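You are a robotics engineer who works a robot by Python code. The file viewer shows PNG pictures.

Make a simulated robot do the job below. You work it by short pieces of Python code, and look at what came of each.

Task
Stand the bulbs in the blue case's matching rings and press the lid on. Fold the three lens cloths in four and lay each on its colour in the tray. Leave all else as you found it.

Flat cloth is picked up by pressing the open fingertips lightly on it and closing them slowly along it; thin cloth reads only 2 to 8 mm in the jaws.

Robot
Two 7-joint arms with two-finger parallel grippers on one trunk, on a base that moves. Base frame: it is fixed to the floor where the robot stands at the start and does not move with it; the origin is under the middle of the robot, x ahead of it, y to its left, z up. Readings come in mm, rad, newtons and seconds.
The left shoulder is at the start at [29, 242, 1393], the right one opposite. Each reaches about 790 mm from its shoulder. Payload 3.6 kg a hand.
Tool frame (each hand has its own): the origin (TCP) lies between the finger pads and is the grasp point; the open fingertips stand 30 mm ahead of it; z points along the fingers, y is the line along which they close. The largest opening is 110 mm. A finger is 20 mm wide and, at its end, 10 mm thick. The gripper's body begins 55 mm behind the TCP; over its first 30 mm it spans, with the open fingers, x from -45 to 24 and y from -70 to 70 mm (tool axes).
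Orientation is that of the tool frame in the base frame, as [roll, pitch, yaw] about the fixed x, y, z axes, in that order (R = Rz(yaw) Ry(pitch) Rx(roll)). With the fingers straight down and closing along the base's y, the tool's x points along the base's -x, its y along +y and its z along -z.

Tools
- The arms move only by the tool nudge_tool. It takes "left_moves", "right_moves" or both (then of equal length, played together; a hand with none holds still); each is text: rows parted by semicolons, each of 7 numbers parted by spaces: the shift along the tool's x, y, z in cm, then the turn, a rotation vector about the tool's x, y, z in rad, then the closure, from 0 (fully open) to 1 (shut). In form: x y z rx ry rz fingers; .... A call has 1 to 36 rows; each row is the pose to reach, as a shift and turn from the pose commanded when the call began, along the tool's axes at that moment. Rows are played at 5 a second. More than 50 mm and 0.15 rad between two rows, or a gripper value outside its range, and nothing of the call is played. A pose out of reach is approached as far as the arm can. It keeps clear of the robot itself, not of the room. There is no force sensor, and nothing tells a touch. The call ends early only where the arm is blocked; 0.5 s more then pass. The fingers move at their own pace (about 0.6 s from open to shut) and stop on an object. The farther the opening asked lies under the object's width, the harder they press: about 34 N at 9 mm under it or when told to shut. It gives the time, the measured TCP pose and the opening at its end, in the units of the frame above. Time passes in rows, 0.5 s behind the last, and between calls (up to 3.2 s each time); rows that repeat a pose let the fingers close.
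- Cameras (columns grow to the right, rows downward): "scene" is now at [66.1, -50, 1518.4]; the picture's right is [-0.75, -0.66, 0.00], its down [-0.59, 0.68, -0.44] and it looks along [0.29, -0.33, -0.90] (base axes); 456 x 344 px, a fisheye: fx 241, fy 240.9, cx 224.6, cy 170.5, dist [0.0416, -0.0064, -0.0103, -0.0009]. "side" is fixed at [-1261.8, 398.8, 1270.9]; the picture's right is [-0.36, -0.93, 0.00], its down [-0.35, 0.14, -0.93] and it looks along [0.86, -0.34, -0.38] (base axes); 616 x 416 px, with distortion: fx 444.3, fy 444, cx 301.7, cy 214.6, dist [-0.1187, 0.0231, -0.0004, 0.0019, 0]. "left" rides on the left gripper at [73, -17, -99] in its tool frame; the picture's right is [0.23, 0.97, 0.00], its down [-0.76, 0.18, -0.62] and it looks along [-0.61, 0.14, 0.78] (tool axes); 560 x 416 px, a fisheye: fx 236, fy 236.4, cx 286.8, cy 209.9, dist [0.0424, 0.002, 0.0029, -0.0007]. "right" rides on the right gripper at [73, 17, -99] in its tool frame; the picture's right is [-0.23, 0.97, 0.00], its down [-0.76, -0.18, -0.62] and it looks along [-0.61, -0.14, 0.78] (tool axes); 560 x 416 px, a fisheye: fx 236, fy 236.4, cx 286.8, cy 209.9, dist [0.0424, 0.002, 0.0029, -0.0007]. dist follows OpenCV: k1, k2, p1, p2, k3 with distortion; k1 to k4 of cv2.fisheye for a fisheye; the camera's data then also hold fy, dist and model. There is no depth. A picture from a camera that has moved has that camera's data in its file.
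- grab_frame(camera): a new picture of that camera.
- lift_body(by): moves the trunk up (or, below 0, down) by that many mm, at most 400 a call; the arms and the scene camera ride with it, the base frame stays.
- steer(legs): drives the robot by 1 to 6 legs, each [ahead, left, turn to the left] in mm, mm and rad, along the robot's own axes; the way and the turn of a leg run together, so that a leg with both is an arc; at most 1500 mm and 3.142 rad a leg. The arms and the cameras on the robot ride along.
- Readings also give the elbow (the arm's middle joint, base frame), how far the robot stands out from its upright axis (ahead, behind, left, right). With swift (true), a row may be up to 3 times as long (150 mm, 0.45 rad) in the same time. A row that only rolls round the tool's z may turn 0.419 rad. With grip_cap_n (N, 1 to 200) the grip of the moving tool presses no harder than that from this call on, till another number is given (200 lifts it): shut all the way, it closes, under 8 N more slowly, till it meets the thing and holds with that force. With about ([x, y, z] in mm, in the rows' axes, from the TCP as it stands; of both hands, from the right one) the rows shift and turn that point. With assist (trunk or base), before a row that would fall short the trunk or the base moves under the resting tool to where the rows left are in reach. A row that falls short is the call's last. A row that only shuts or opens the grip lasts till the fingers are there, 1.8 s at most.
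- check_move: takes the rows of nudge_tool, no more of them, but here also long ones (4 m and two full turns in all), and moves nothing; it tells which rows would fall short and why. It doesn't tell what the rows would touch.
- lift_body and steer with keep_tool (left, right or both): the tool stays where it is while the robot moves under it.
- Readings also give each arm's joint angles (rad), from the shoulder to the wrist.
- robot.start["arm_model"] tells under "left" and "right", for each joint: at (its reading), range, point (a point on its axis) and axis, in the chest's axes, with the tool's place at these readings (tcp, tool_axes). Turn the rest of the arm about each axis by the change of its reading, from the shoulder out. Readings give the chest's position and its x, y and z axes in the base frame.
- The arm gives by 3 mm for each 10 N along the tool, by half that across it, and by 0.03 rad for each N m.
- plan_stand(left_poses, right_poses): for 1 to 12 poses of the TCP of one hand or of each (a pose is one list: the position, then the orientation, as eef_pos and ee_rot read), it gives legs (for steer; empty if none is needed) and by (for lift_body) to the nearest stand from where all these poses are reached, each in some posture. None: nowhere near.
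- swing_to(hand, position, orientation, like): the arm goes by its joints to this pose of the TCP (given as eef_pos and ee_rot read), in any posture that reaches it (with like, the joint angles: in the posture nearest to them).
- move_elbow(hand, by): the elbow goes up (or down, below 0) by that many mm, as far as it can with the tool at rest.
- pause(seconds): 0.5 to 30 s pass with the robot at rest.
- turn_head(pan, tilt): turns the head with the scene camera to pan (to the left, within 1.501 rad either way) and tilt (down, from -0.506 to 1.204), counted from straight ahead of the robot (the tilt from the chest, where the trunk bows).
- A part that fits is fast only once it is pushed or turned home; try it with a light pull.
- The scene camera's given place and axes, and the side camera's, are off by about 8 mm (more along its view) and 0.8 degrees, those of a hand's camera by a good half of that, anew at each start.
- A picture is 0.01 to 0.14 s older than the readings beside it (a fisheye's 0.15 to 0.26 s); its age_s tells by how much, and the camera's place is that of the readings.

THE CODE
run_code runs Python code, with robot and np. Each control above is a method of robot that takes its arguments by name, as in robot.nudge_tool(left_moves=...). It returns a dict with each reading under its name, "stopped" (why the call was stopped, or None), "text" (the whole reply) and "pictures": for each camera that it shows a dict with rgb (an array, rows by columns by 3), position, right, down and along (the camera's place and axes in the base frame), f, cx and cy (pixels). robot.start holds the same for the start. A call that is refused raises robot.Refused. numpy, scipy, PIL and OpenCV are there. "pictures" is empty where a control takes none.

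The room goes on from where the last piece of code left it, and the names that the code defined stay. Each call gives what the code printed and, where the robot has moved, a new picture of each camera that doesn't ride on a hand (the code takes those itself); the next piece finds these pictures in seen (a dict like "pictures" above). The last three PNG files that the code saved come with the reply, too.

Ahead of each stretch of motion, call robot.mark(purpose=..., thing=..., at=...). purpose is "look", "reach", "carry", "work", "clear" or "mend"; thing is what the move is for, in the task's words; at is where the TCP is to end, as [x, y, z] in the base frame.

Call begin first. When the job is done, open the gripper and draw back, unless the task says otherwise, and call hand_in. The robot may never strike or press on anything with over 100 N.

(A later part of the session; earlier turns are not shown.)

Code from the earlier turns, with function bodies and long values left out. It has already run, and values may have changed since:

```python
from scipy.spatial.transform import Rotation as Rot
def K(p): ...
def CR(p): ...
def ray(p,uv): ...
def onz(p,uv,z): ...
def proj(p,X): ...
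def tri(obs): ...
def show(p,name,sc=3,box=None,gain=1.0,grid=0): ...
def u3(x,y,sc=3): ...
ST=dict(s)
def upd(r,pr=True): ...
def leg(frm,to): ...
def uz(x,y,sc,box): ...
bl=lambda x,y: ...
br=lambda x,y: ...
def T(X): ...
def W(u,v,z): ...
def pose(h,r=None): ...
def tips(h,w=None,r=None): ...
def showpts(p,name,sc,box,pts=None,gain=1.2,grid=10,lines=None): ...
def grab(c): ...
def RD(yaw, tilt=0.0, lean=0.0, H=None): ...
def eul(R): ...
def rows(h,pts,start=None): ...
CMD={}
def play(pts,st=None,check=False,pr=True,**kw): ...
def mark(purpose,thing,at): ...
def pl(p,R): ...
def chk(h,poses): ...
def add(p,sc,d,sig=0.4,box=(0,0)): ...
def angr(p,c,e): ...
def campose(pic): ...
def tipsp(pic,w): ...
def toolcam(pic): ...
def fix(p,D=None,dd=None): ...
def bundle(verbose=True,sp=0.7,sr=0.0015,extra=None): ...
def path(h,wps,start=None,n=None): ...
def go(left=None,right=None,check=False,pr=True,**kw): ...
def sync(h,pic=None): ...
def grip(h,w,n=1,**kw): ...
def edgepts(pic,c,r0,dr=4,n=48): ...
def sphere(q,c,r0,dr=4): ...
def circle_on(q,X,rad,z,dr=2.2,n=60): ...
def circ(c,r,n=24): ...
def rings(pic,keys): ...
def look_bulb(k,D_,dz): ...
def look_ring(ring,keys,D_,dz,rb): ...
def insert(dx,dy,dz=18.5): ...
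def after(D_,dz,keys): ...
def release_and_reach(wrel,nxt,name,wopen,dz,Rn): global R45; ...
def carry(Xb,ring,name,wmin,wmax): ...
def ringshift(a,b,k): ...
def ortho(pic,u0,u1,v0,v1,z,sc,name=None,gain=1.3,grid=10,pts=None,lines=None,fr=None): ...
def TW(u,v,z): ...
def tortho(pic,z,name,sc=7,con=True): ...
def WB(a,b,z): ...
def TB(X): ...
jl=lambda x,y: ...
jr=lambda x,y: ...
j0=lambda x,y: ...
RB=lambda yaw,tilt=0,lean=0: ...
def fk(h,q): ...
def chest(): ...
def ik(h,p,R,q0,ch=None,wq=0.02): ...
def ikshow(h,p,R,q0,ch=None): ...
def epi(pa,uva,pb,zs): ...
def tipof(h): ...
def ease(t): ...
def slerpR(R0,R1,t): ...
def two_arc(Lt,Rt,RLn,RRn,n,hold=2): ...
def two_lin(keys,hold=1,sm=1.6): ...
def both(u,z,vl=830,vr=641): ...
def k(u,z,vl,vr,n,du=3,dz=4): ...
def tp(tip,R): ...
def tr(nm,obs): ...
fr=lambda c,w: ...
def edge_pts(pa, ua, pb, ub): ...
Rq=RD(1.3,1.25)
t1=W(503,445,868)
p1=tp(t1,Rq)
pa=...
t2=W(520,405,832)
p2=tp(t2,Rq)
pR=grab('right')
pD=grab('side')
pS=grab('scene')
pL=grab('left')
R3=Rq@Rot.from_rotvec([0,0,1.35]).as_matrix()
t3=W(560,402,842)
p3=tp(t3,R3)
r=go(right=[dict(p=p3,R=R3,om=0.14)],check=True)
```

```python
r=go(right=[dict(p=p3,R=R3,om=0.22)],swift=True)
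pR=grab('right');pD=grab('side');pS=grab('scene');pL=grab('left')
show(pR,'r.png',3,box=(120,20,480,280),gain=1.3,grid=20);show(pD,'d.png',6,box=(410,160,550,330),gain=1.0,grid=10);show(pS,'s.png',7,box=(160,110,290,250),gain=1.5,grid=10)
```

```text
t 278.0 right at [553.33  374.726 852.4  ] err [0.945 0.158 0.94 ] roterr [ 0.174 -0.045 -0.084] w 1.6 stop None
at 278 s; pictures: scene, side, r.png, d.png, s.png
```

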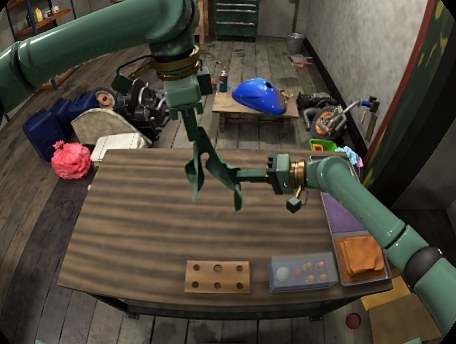

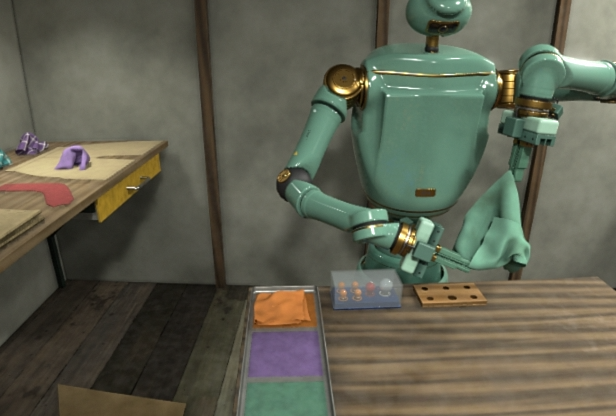

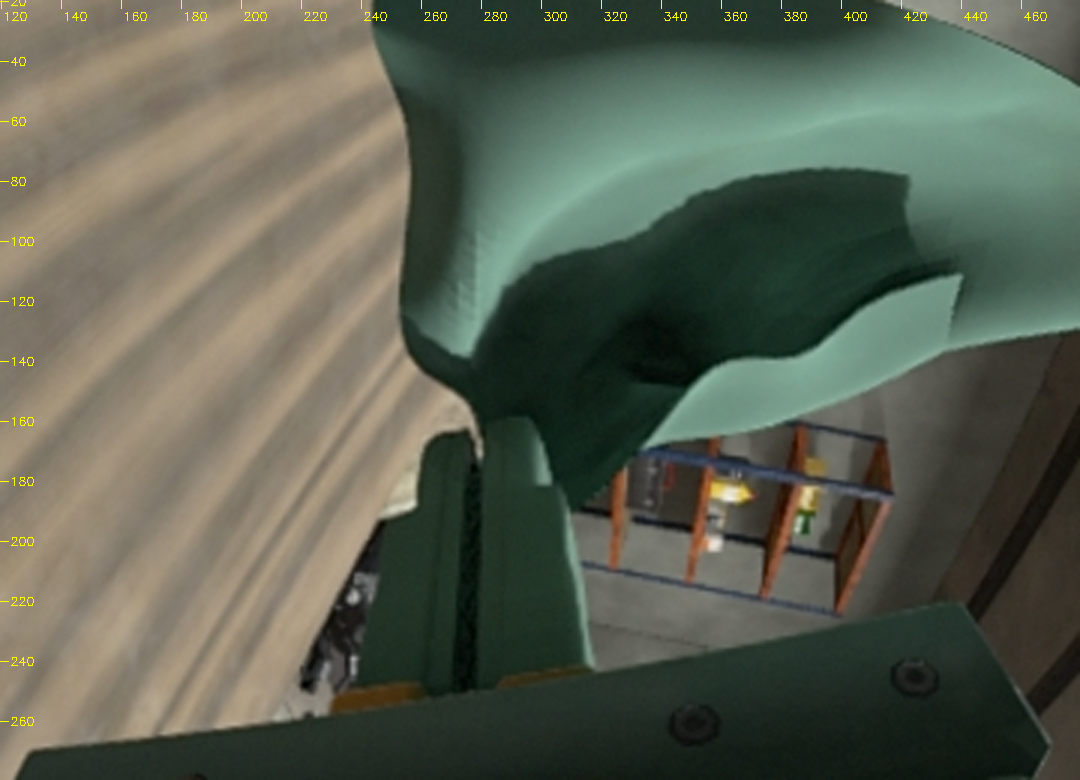

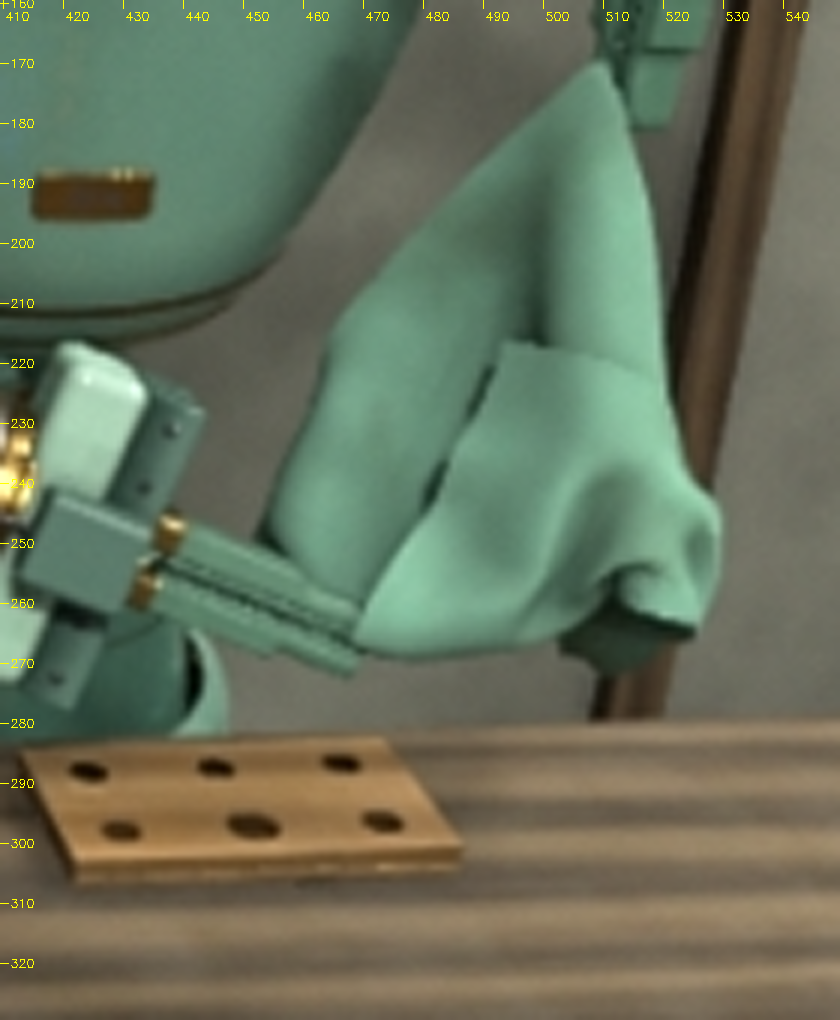

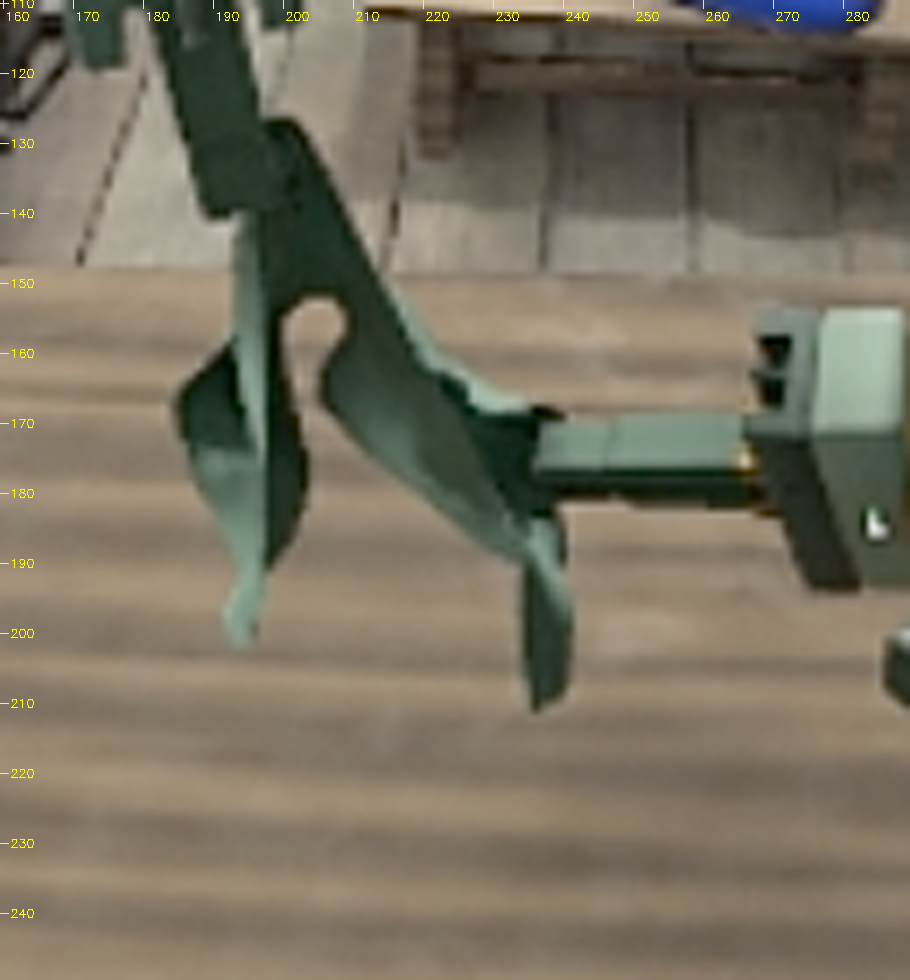

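```python
G4=tr('G4',[(fix(pR),uz(961,274,3,(120,20))),(fix(pD),uz(503,342,6,(410,160)))])
R4=RD(1.4,1.2); t4=W(530,398,940); p4=tp(t4,R4)
mark('mend','green lens cloth, far corner',tp(W(535,470,945),R4))
p0,R0=CMD['right']
wp=[dict(p=p0+W(-8,6,2)-W(0,0,0),w=34,t=2.0,sm=1.2),dict(p=tp(W(545,380,865),R3@Rot.from_rotvec([0,0,-0.3]).as_matrix()),R=R3@Rot.from_rotvec([0,0,-0.3]).as_matrix(),om=0.2),dict(p=p4,R=R4,w=34,om=0.22)]
r=go(right=wp,swift=True)
pR=grab('right');pD=grab('side');pS=grab('scene');pL=grab('left')
show(pR,'r.png',4,box=(160,20,420,280),gain=1.3,grid=20);show(pD,'d.png',6,box=(410,160,550,330),gain=1.0,grid=10);show(pS,'s.png',7,box=(160,110,290,250),gain=1.5,grid=10)
```

```text
G4 [526.236 452.802 935.911] [1.2 1.2]
t 280.5 right at [526.37  371.717 953.5  ] err [1.122 1.272 2.629] roterr [ 0.029 -0.115 -0.157] w 33.5 stop None
at 281 s; pictures: scene, side, r.png, d.png, s.png
```

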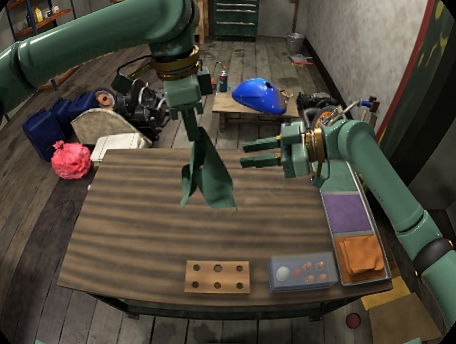

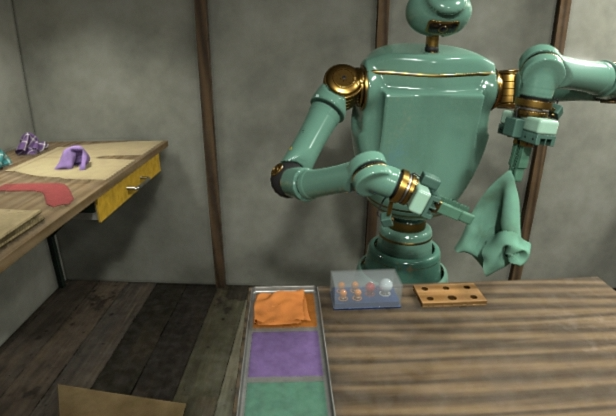

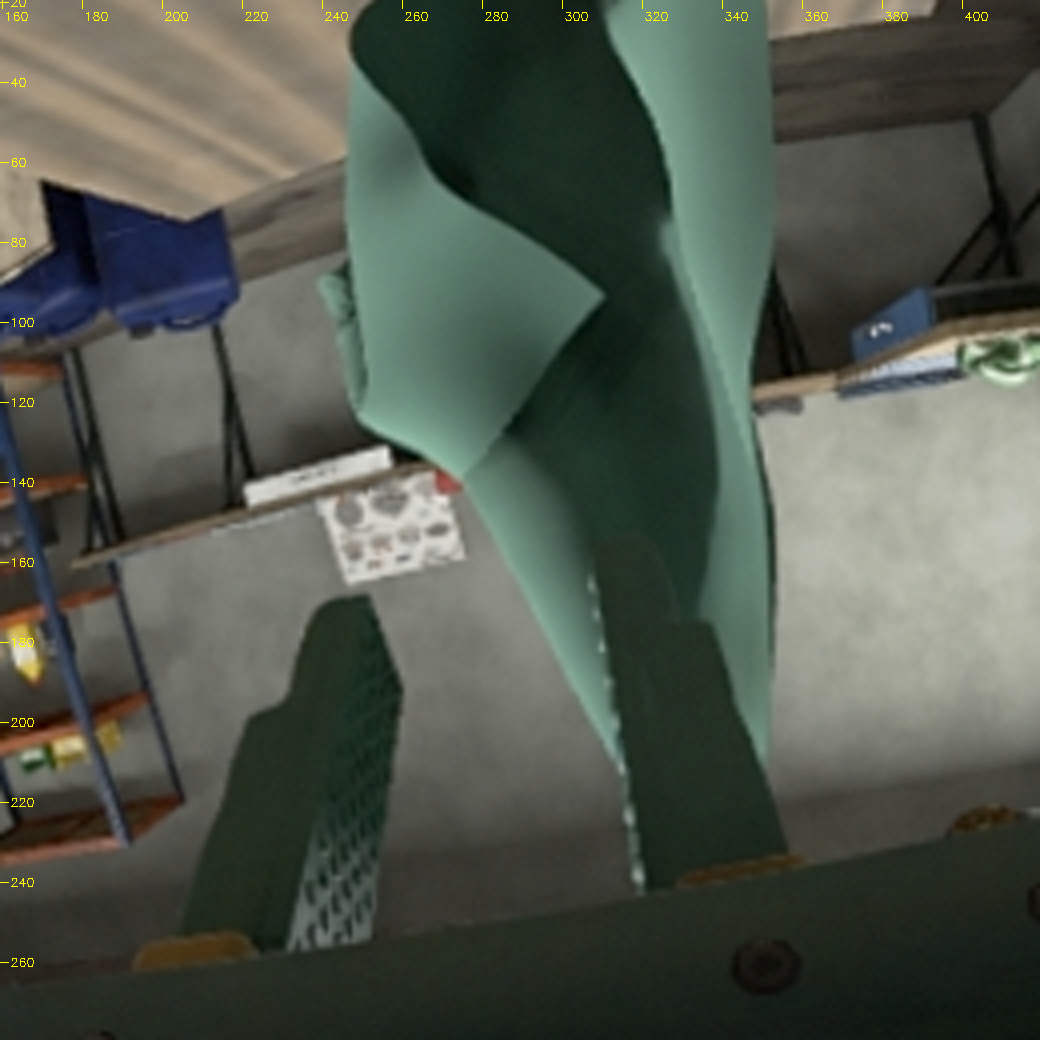

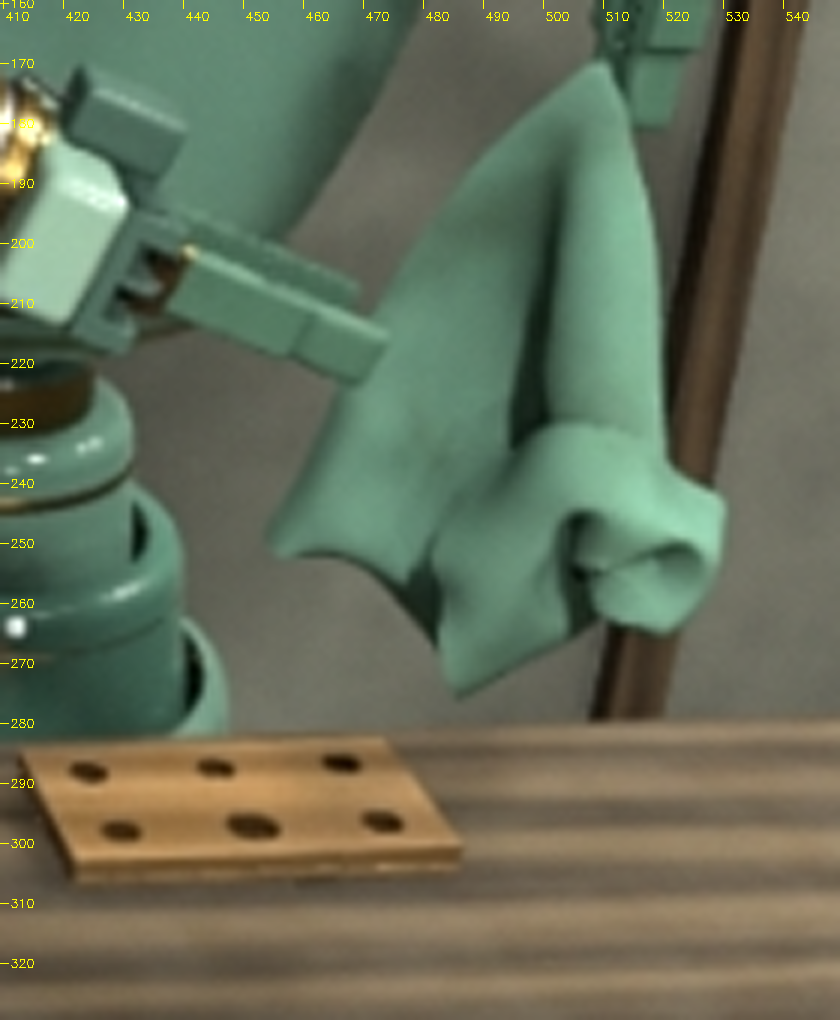

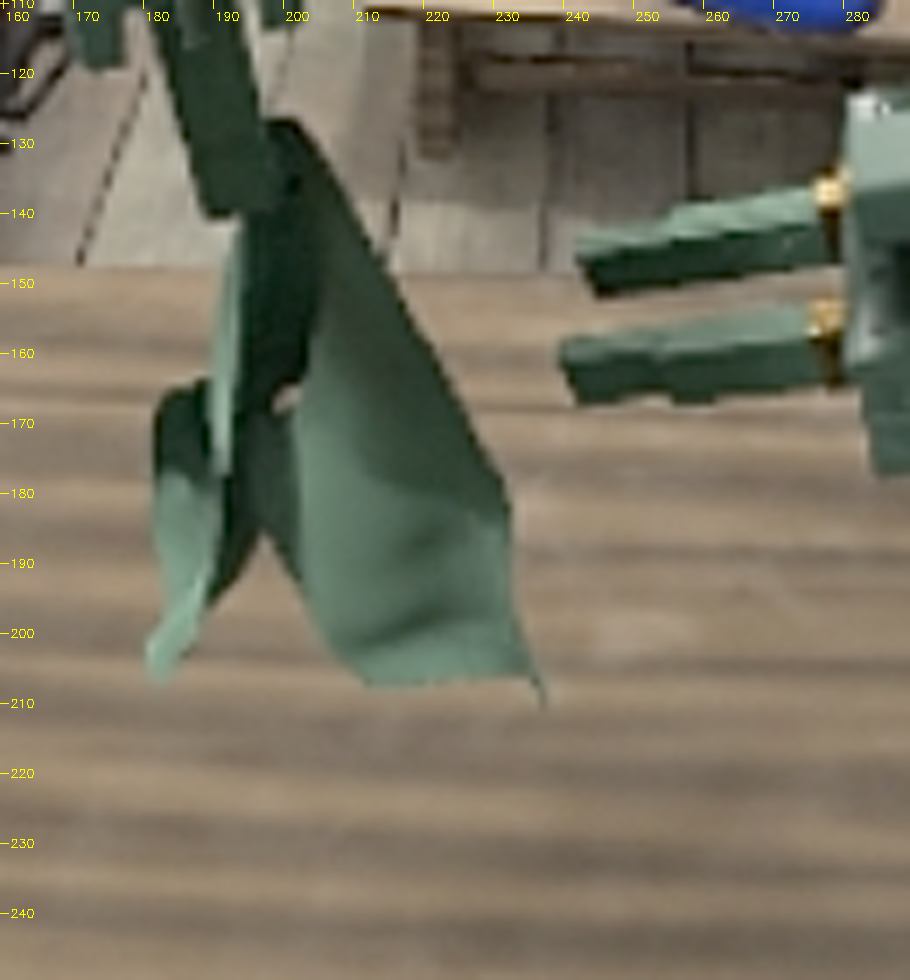

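```python
pR=grab('right');pD=grab('side');pS=grab('scene');pL=grab('left')
show(pR,'r.png',4,box=(160,0,420,220),gain=1.4,grid=20);show(pD,'d.png',10,box=(440,200,545,290),gain=0.9,grid=10);show(pL,'l.png',5,box=(180,40,400,230),gain=1.0,grid=10)
```

```text
at 283 s; pictures: r.png, d.png, l.png
```

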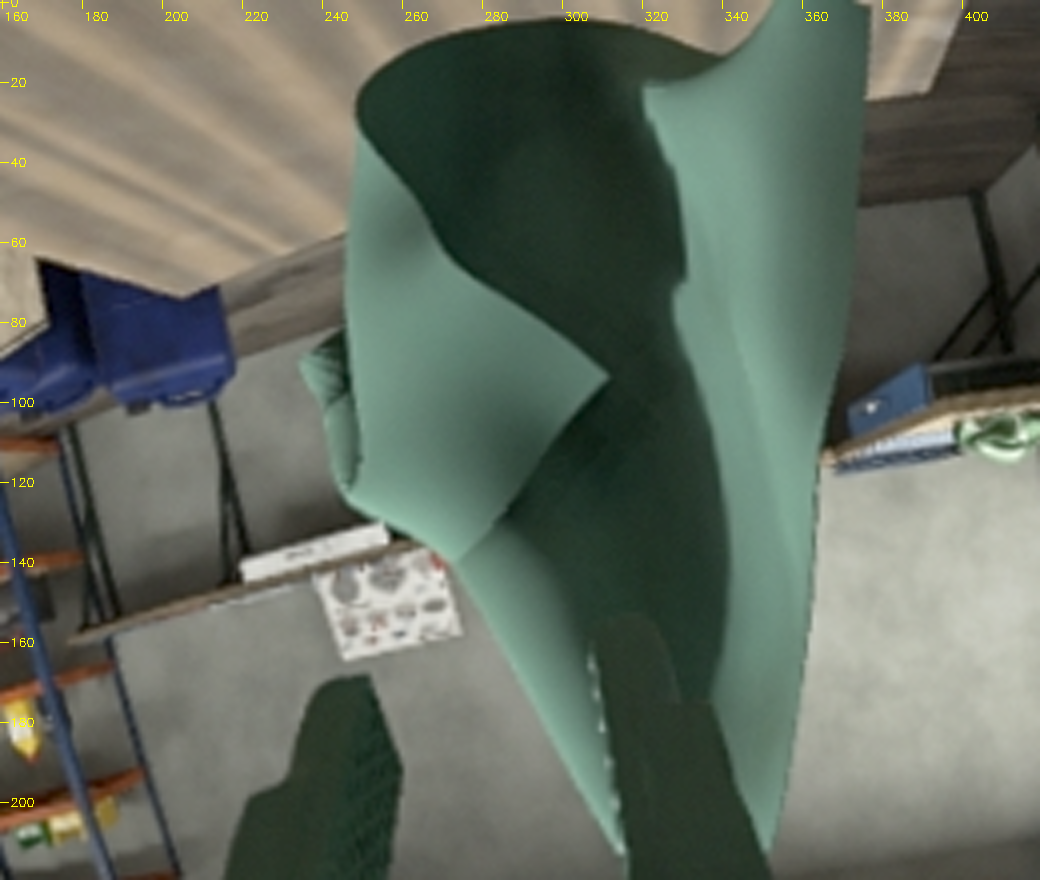

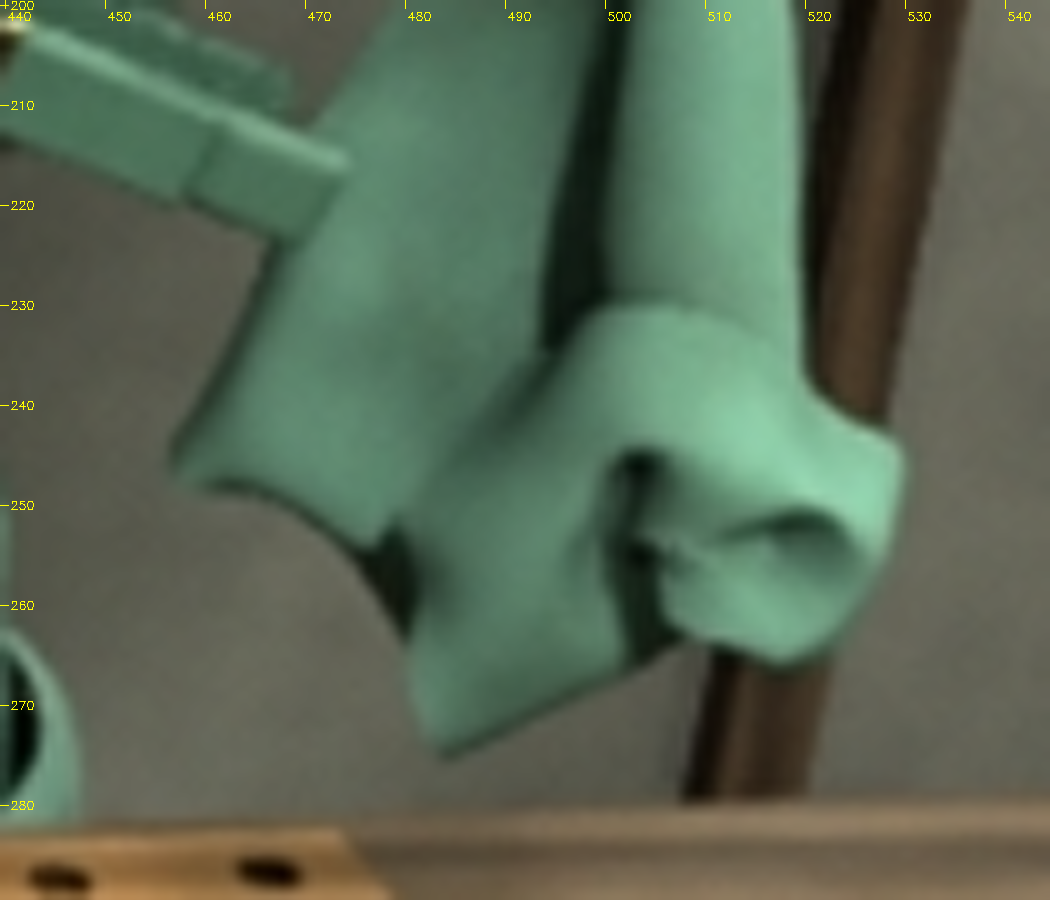

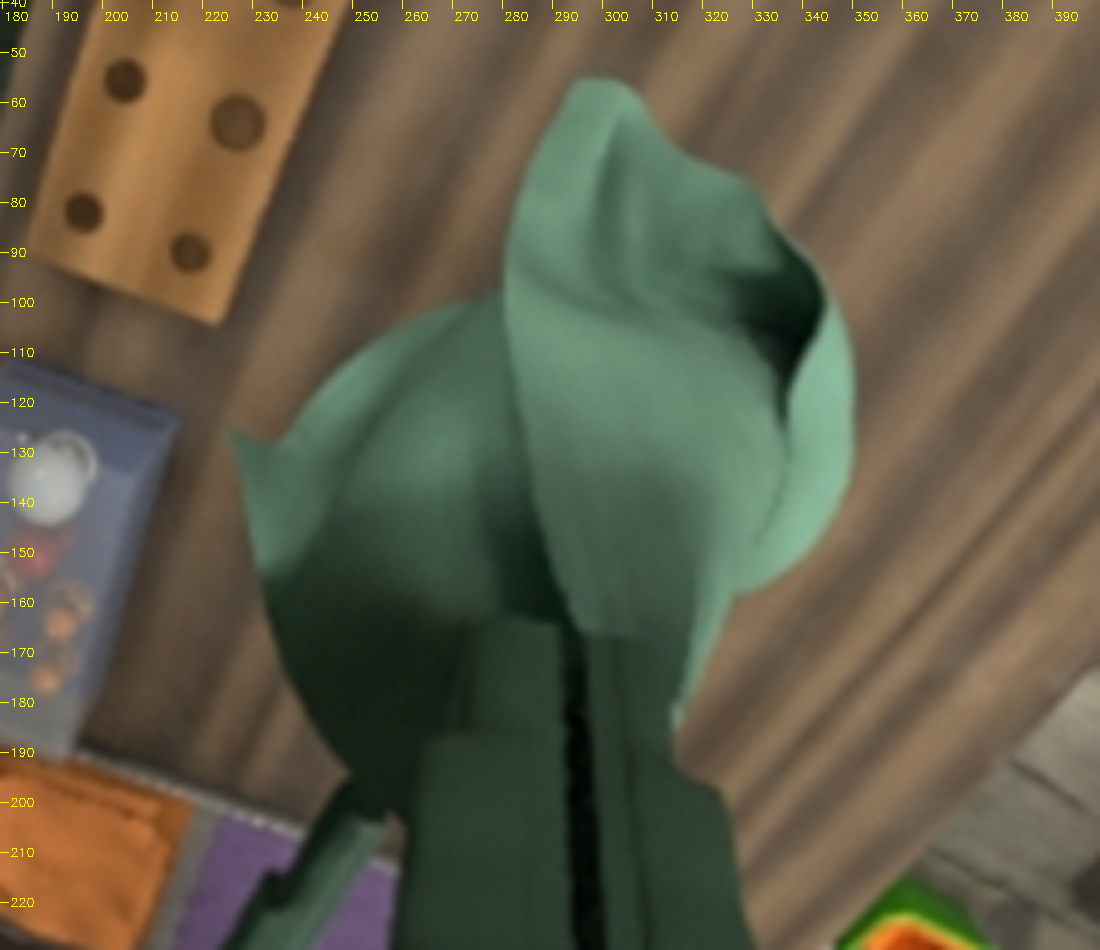

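```python
bR=(160,0);bD=(440,200)
ed=edge_pts(fix(pR),[uz(*q,4,bR) for q in [(358,130),(410,195),(450,258),(530,312),(610,375)]],fix(pD),[uz(*q,10,bD) for q in [(440,757),(412,680),(412,600),(405,530),(440,470),(500,400),(550,340)]])
print('other edge')
ed2=edge_pts(fix(pR),[uz(*q,4,bR) for q in [(610,375),(555,440),(505,515),(460,560)]],fix(pD),[uz(*q,10,bD) for q in [(405,530),(440,470),(500,400),(550,345),(600,308),(660,303),(740,330),(805,385)]])
tr('G2',[(fix(pL),uz(230,428,5,(180,40))),(fix(pD),uz(170,465,10,bD))]);
```

```text
[541.763 436.056 828.286] 0.0
[534.426 435.786 846.005] 0.0
[530.007 437.61  860.713] 0.1
[519.81  451.809 872.031] 0.0
[508.809 470.206 885.738] 0.0
other edge
[508.909 470.791 885.544] 0.1
[531.13  510.125 892.707] 0.0
[540.668 476.911 910.781] 0.2
[552.336 470.138 917.652] 1.5
G2 [445.998 416.366 830.923] [2.3 2.3]
at 283 s; pictures: none, as the robot has not moved
```

```python
R4=RD(1.4,1.2); p5=tp(W(535,456,855),R4)
mark('mend','green lens cloth, far corner',p5)
pa=path('right',[dict(p=tp(W(545,400,880),R4),R=R4,w=34,v=30),dict(p=tp(W(533,425,863),R4),v=20),dict(p=p5,v=16)],CMD['right'])+[(p5,R4,0)]
r=play({'right':pa},{'right':CMD['right']},grip_cap_n=30)
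pR=grab('right');pD=grab('side')
show(pR,'r.png',4,box=(160,40,420,260),gain=1.4,grid=20);show(pD,'d.png',10,box=(440,200,545,290),gain=0.9,grid=10)
```

```text
t 286.2 right at [531.241 430.275 866.3  ] err [0.993 1.83  0.429] roterr [-0.039 -0.115  0.153] w 1.7 stop None
at 286 s; pictures: scene, side, r.png, d.png
```

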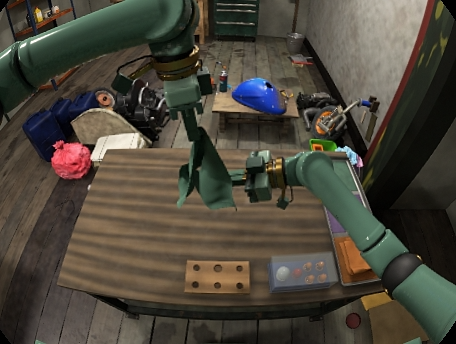

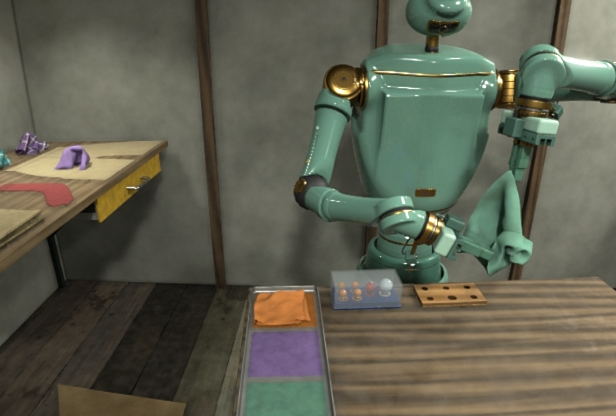

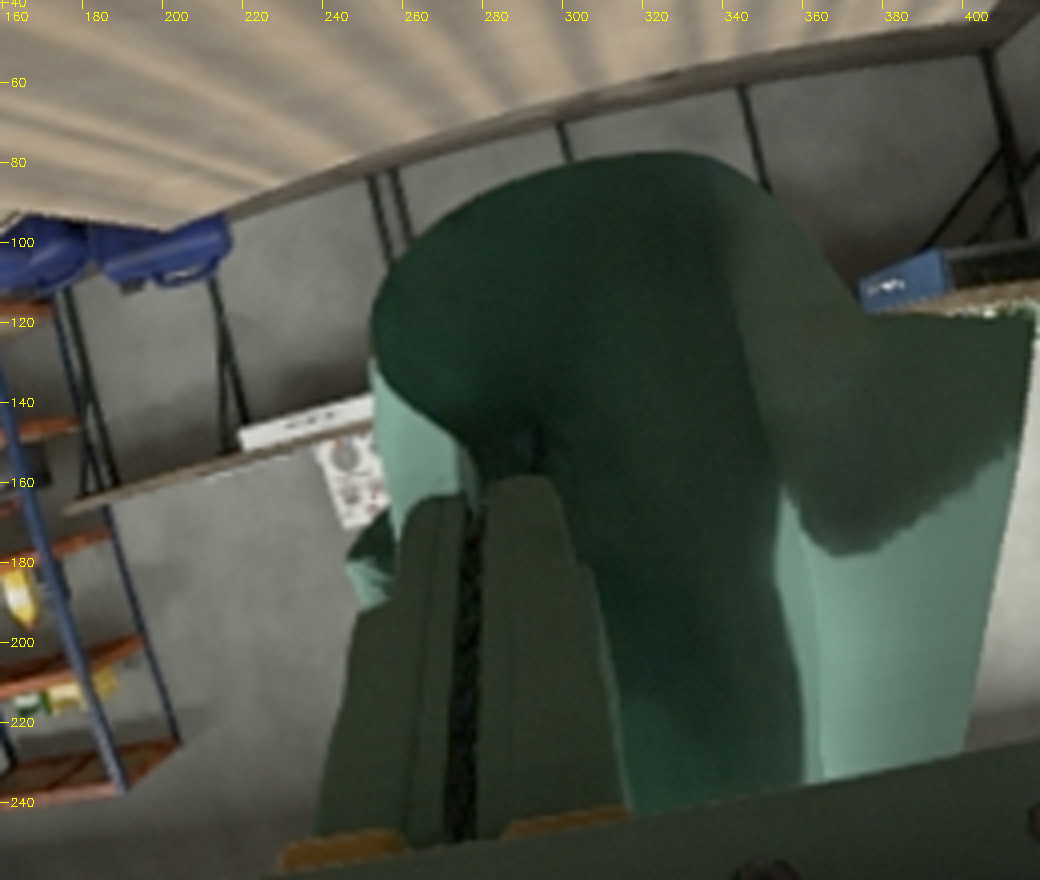

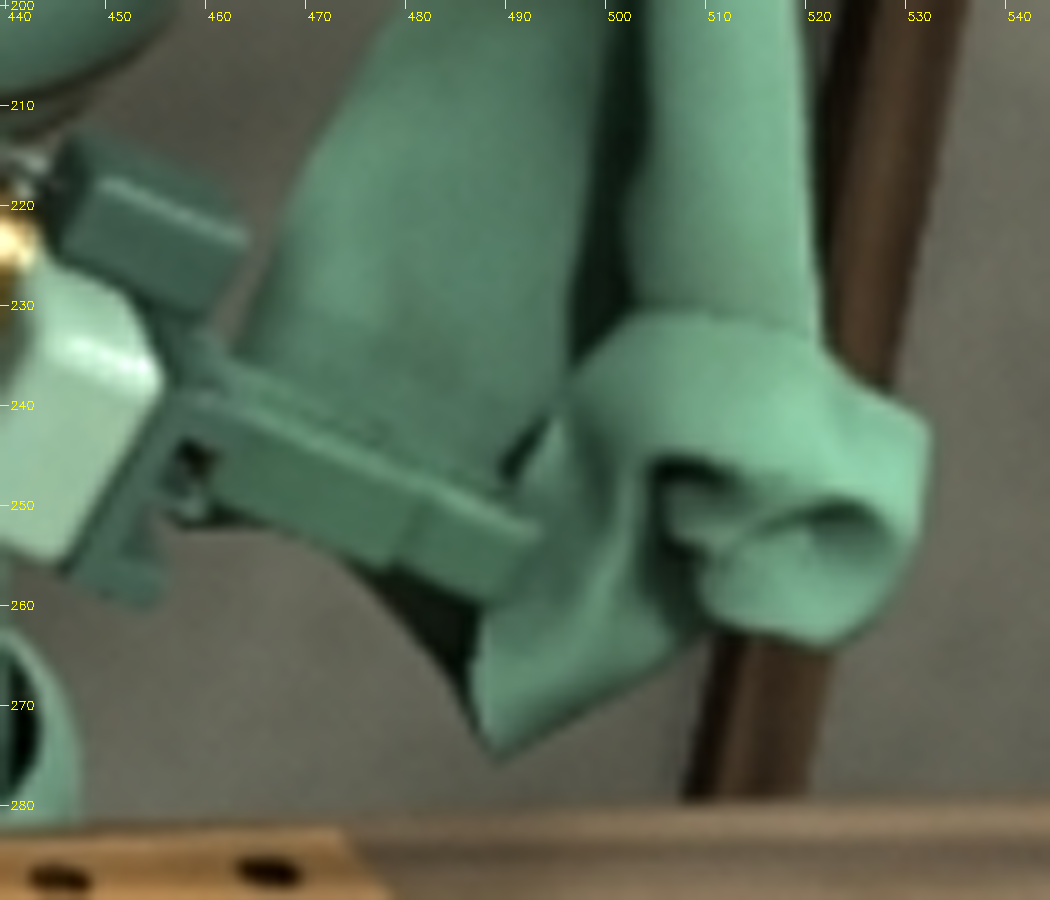

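```python
rz=lambda R,a:R@Rot.from_rotvec([0,0,a]).as_matrix()
R5=rz(R4,0.7);R6=rz(R4,1.25);R7=rz(R4,1.5)
wp=[dict(p=tp(W(575,450,838),R5),R=R5,om=0.2,v=16),dict(p=tp(W(575,448,800),R6),R=R6,om=0.2,v=16),dict(p=tp(W(550,450,776),R7),R=R7,om=0.2,v=12)]
r=go(right=wp,check=True)
if 'every row' in r['text']:
    r=go(right=wp,swift=True); print(r['left_grip_width'],T(pose('left')[0]-CMD['left'][0]))
    pR=grab('right');pD=grab('side');pS=grab('scene');pL=grab('left')
    show(pR,'r.png',2,gain=1.3,grid=20);show(pD,'d.png',6,box=(410,160,570,330),gain=1.0,grid=10);show(pL,'l.png',5,box=(180,40,400,230),gain=1.0,grid=10)
```

```text
11 rows: every row is in reach
t 290.0 right at [546.269 422.379 787.6  ] err [ 1.021 -0.067  0.729] roterr [ 0.018  0.217 -0.025] w 1.7 stop None
1.8 [0.934 2.047 0.65 ]
at 290 s; pictures: scene, side, r.png, d.png, l.png
```

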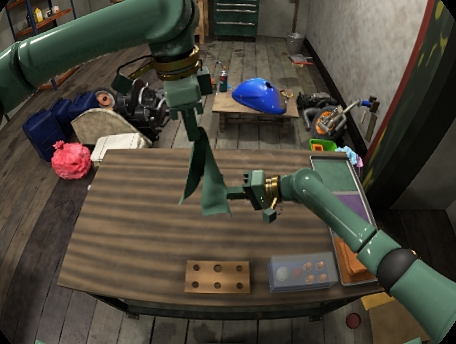

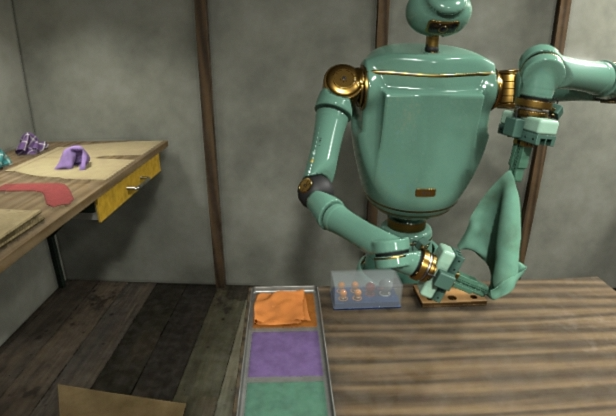

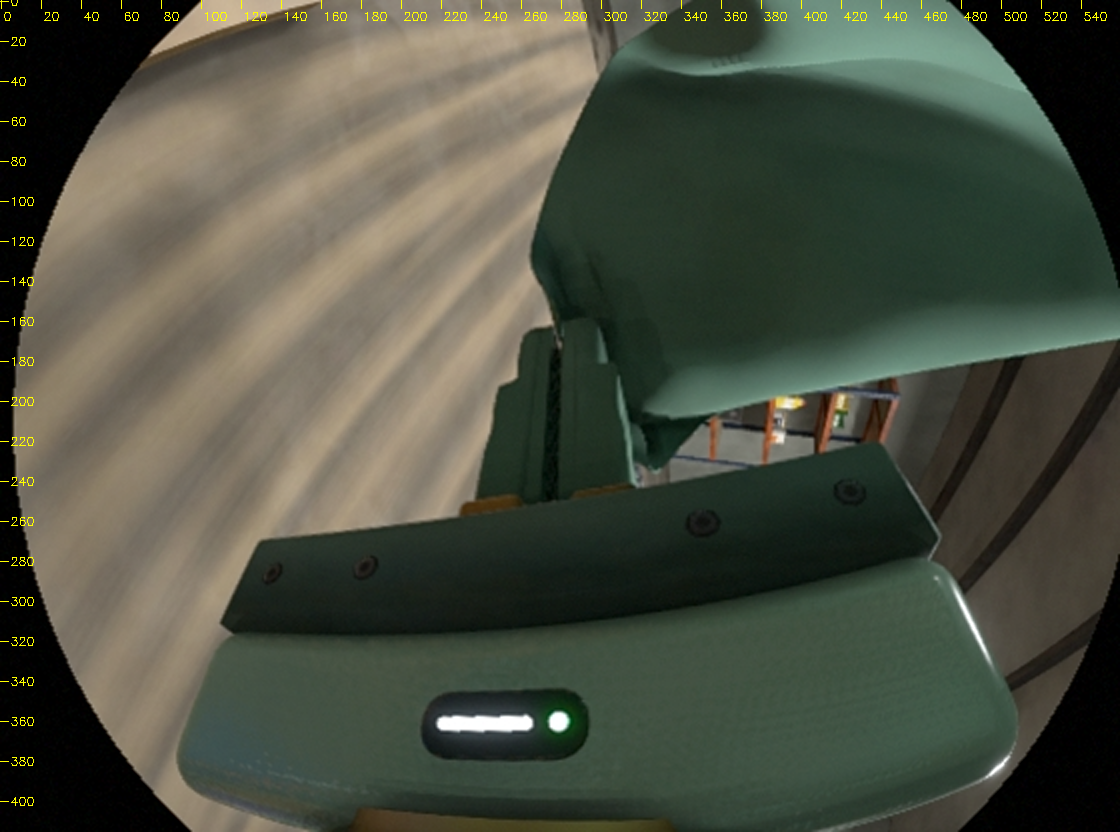

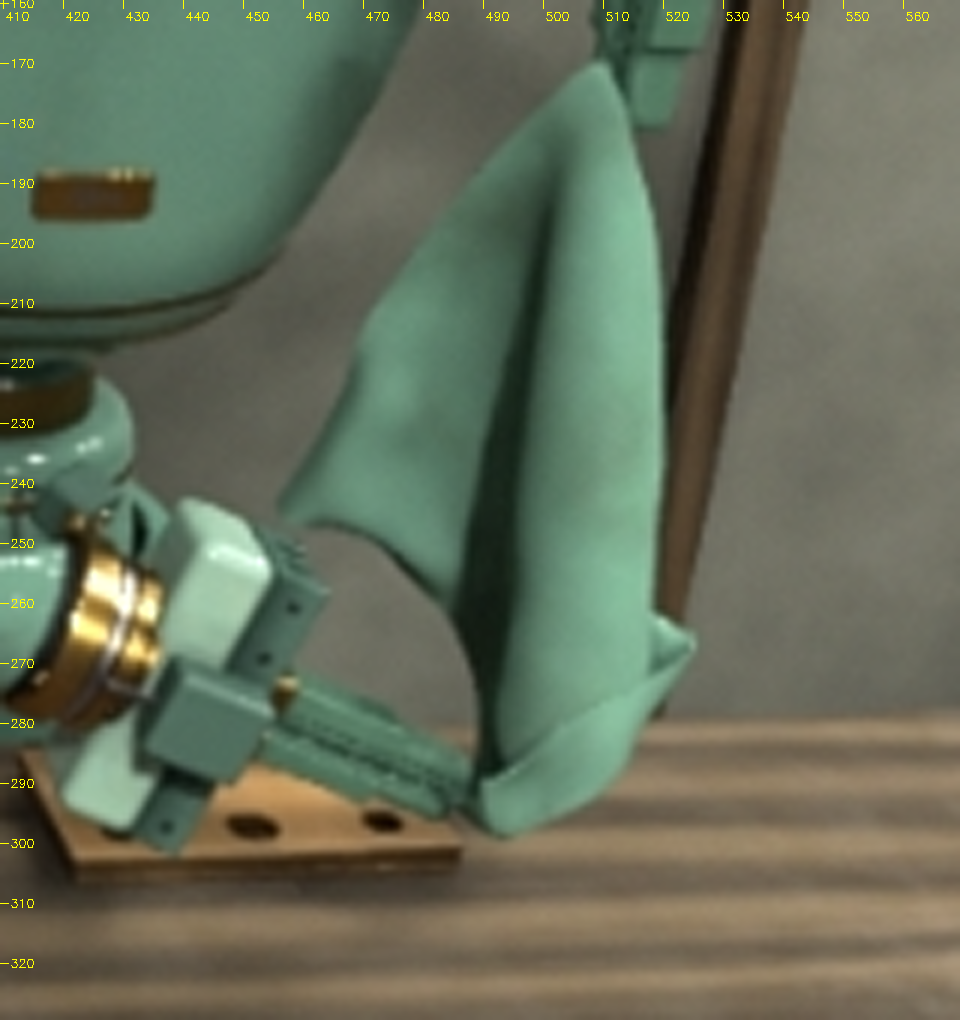

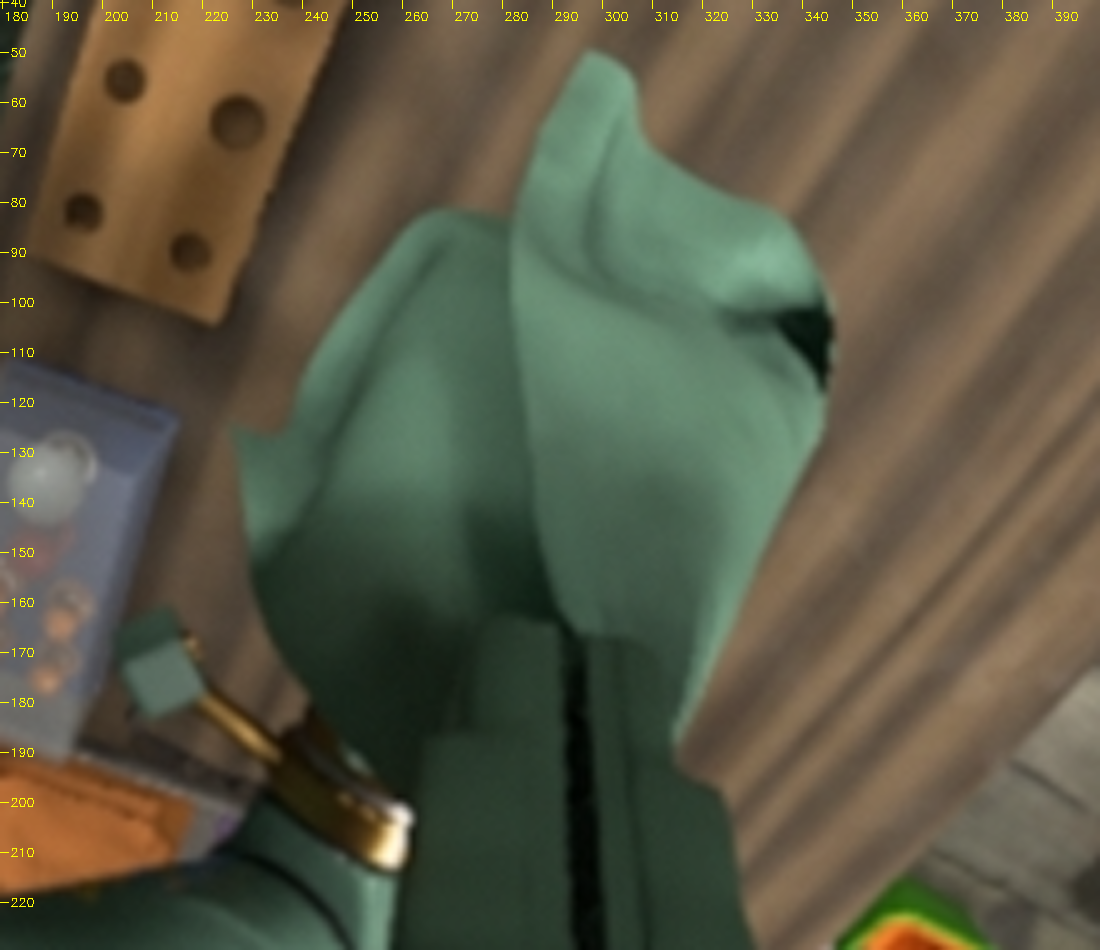

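```python
R8=rz(R4,2.45)
wp=[dict(p=tp(W(548,452,768),R8),R=R8,om=0.22,v=12)]
r=go(right=wp,check=True)
if 'every row' in r['text']:
    r=go(right=wp,swift=True); print(r['left_grip_width'],T(pose('left')[0]-CMD['left'][0]))
    pR=grab('right');pD=grab('side');pS=grab('scene');pL=grab('left')
    show(pR,'r.png',2,gain=1.3,grid=20);show(pD,'d.png',6,box=(410,160,570,330),gain=1.0,grid=10);show(pL,'l.png',5,box=(180,40,400,230),gain=1.0,grid=10)
```

```text
6 rows: every row is in reach
t 294.1 right at [544.576 425.818 779.8  ] err [1.328 1.372 0.929] roterr [ 0.163  0.106 -0.049] w 1.7 stop None
1.8 [0.839 2.015 0.55 ]
at 294 s; pictures: scene, side, r.png, d.png, l.png
```

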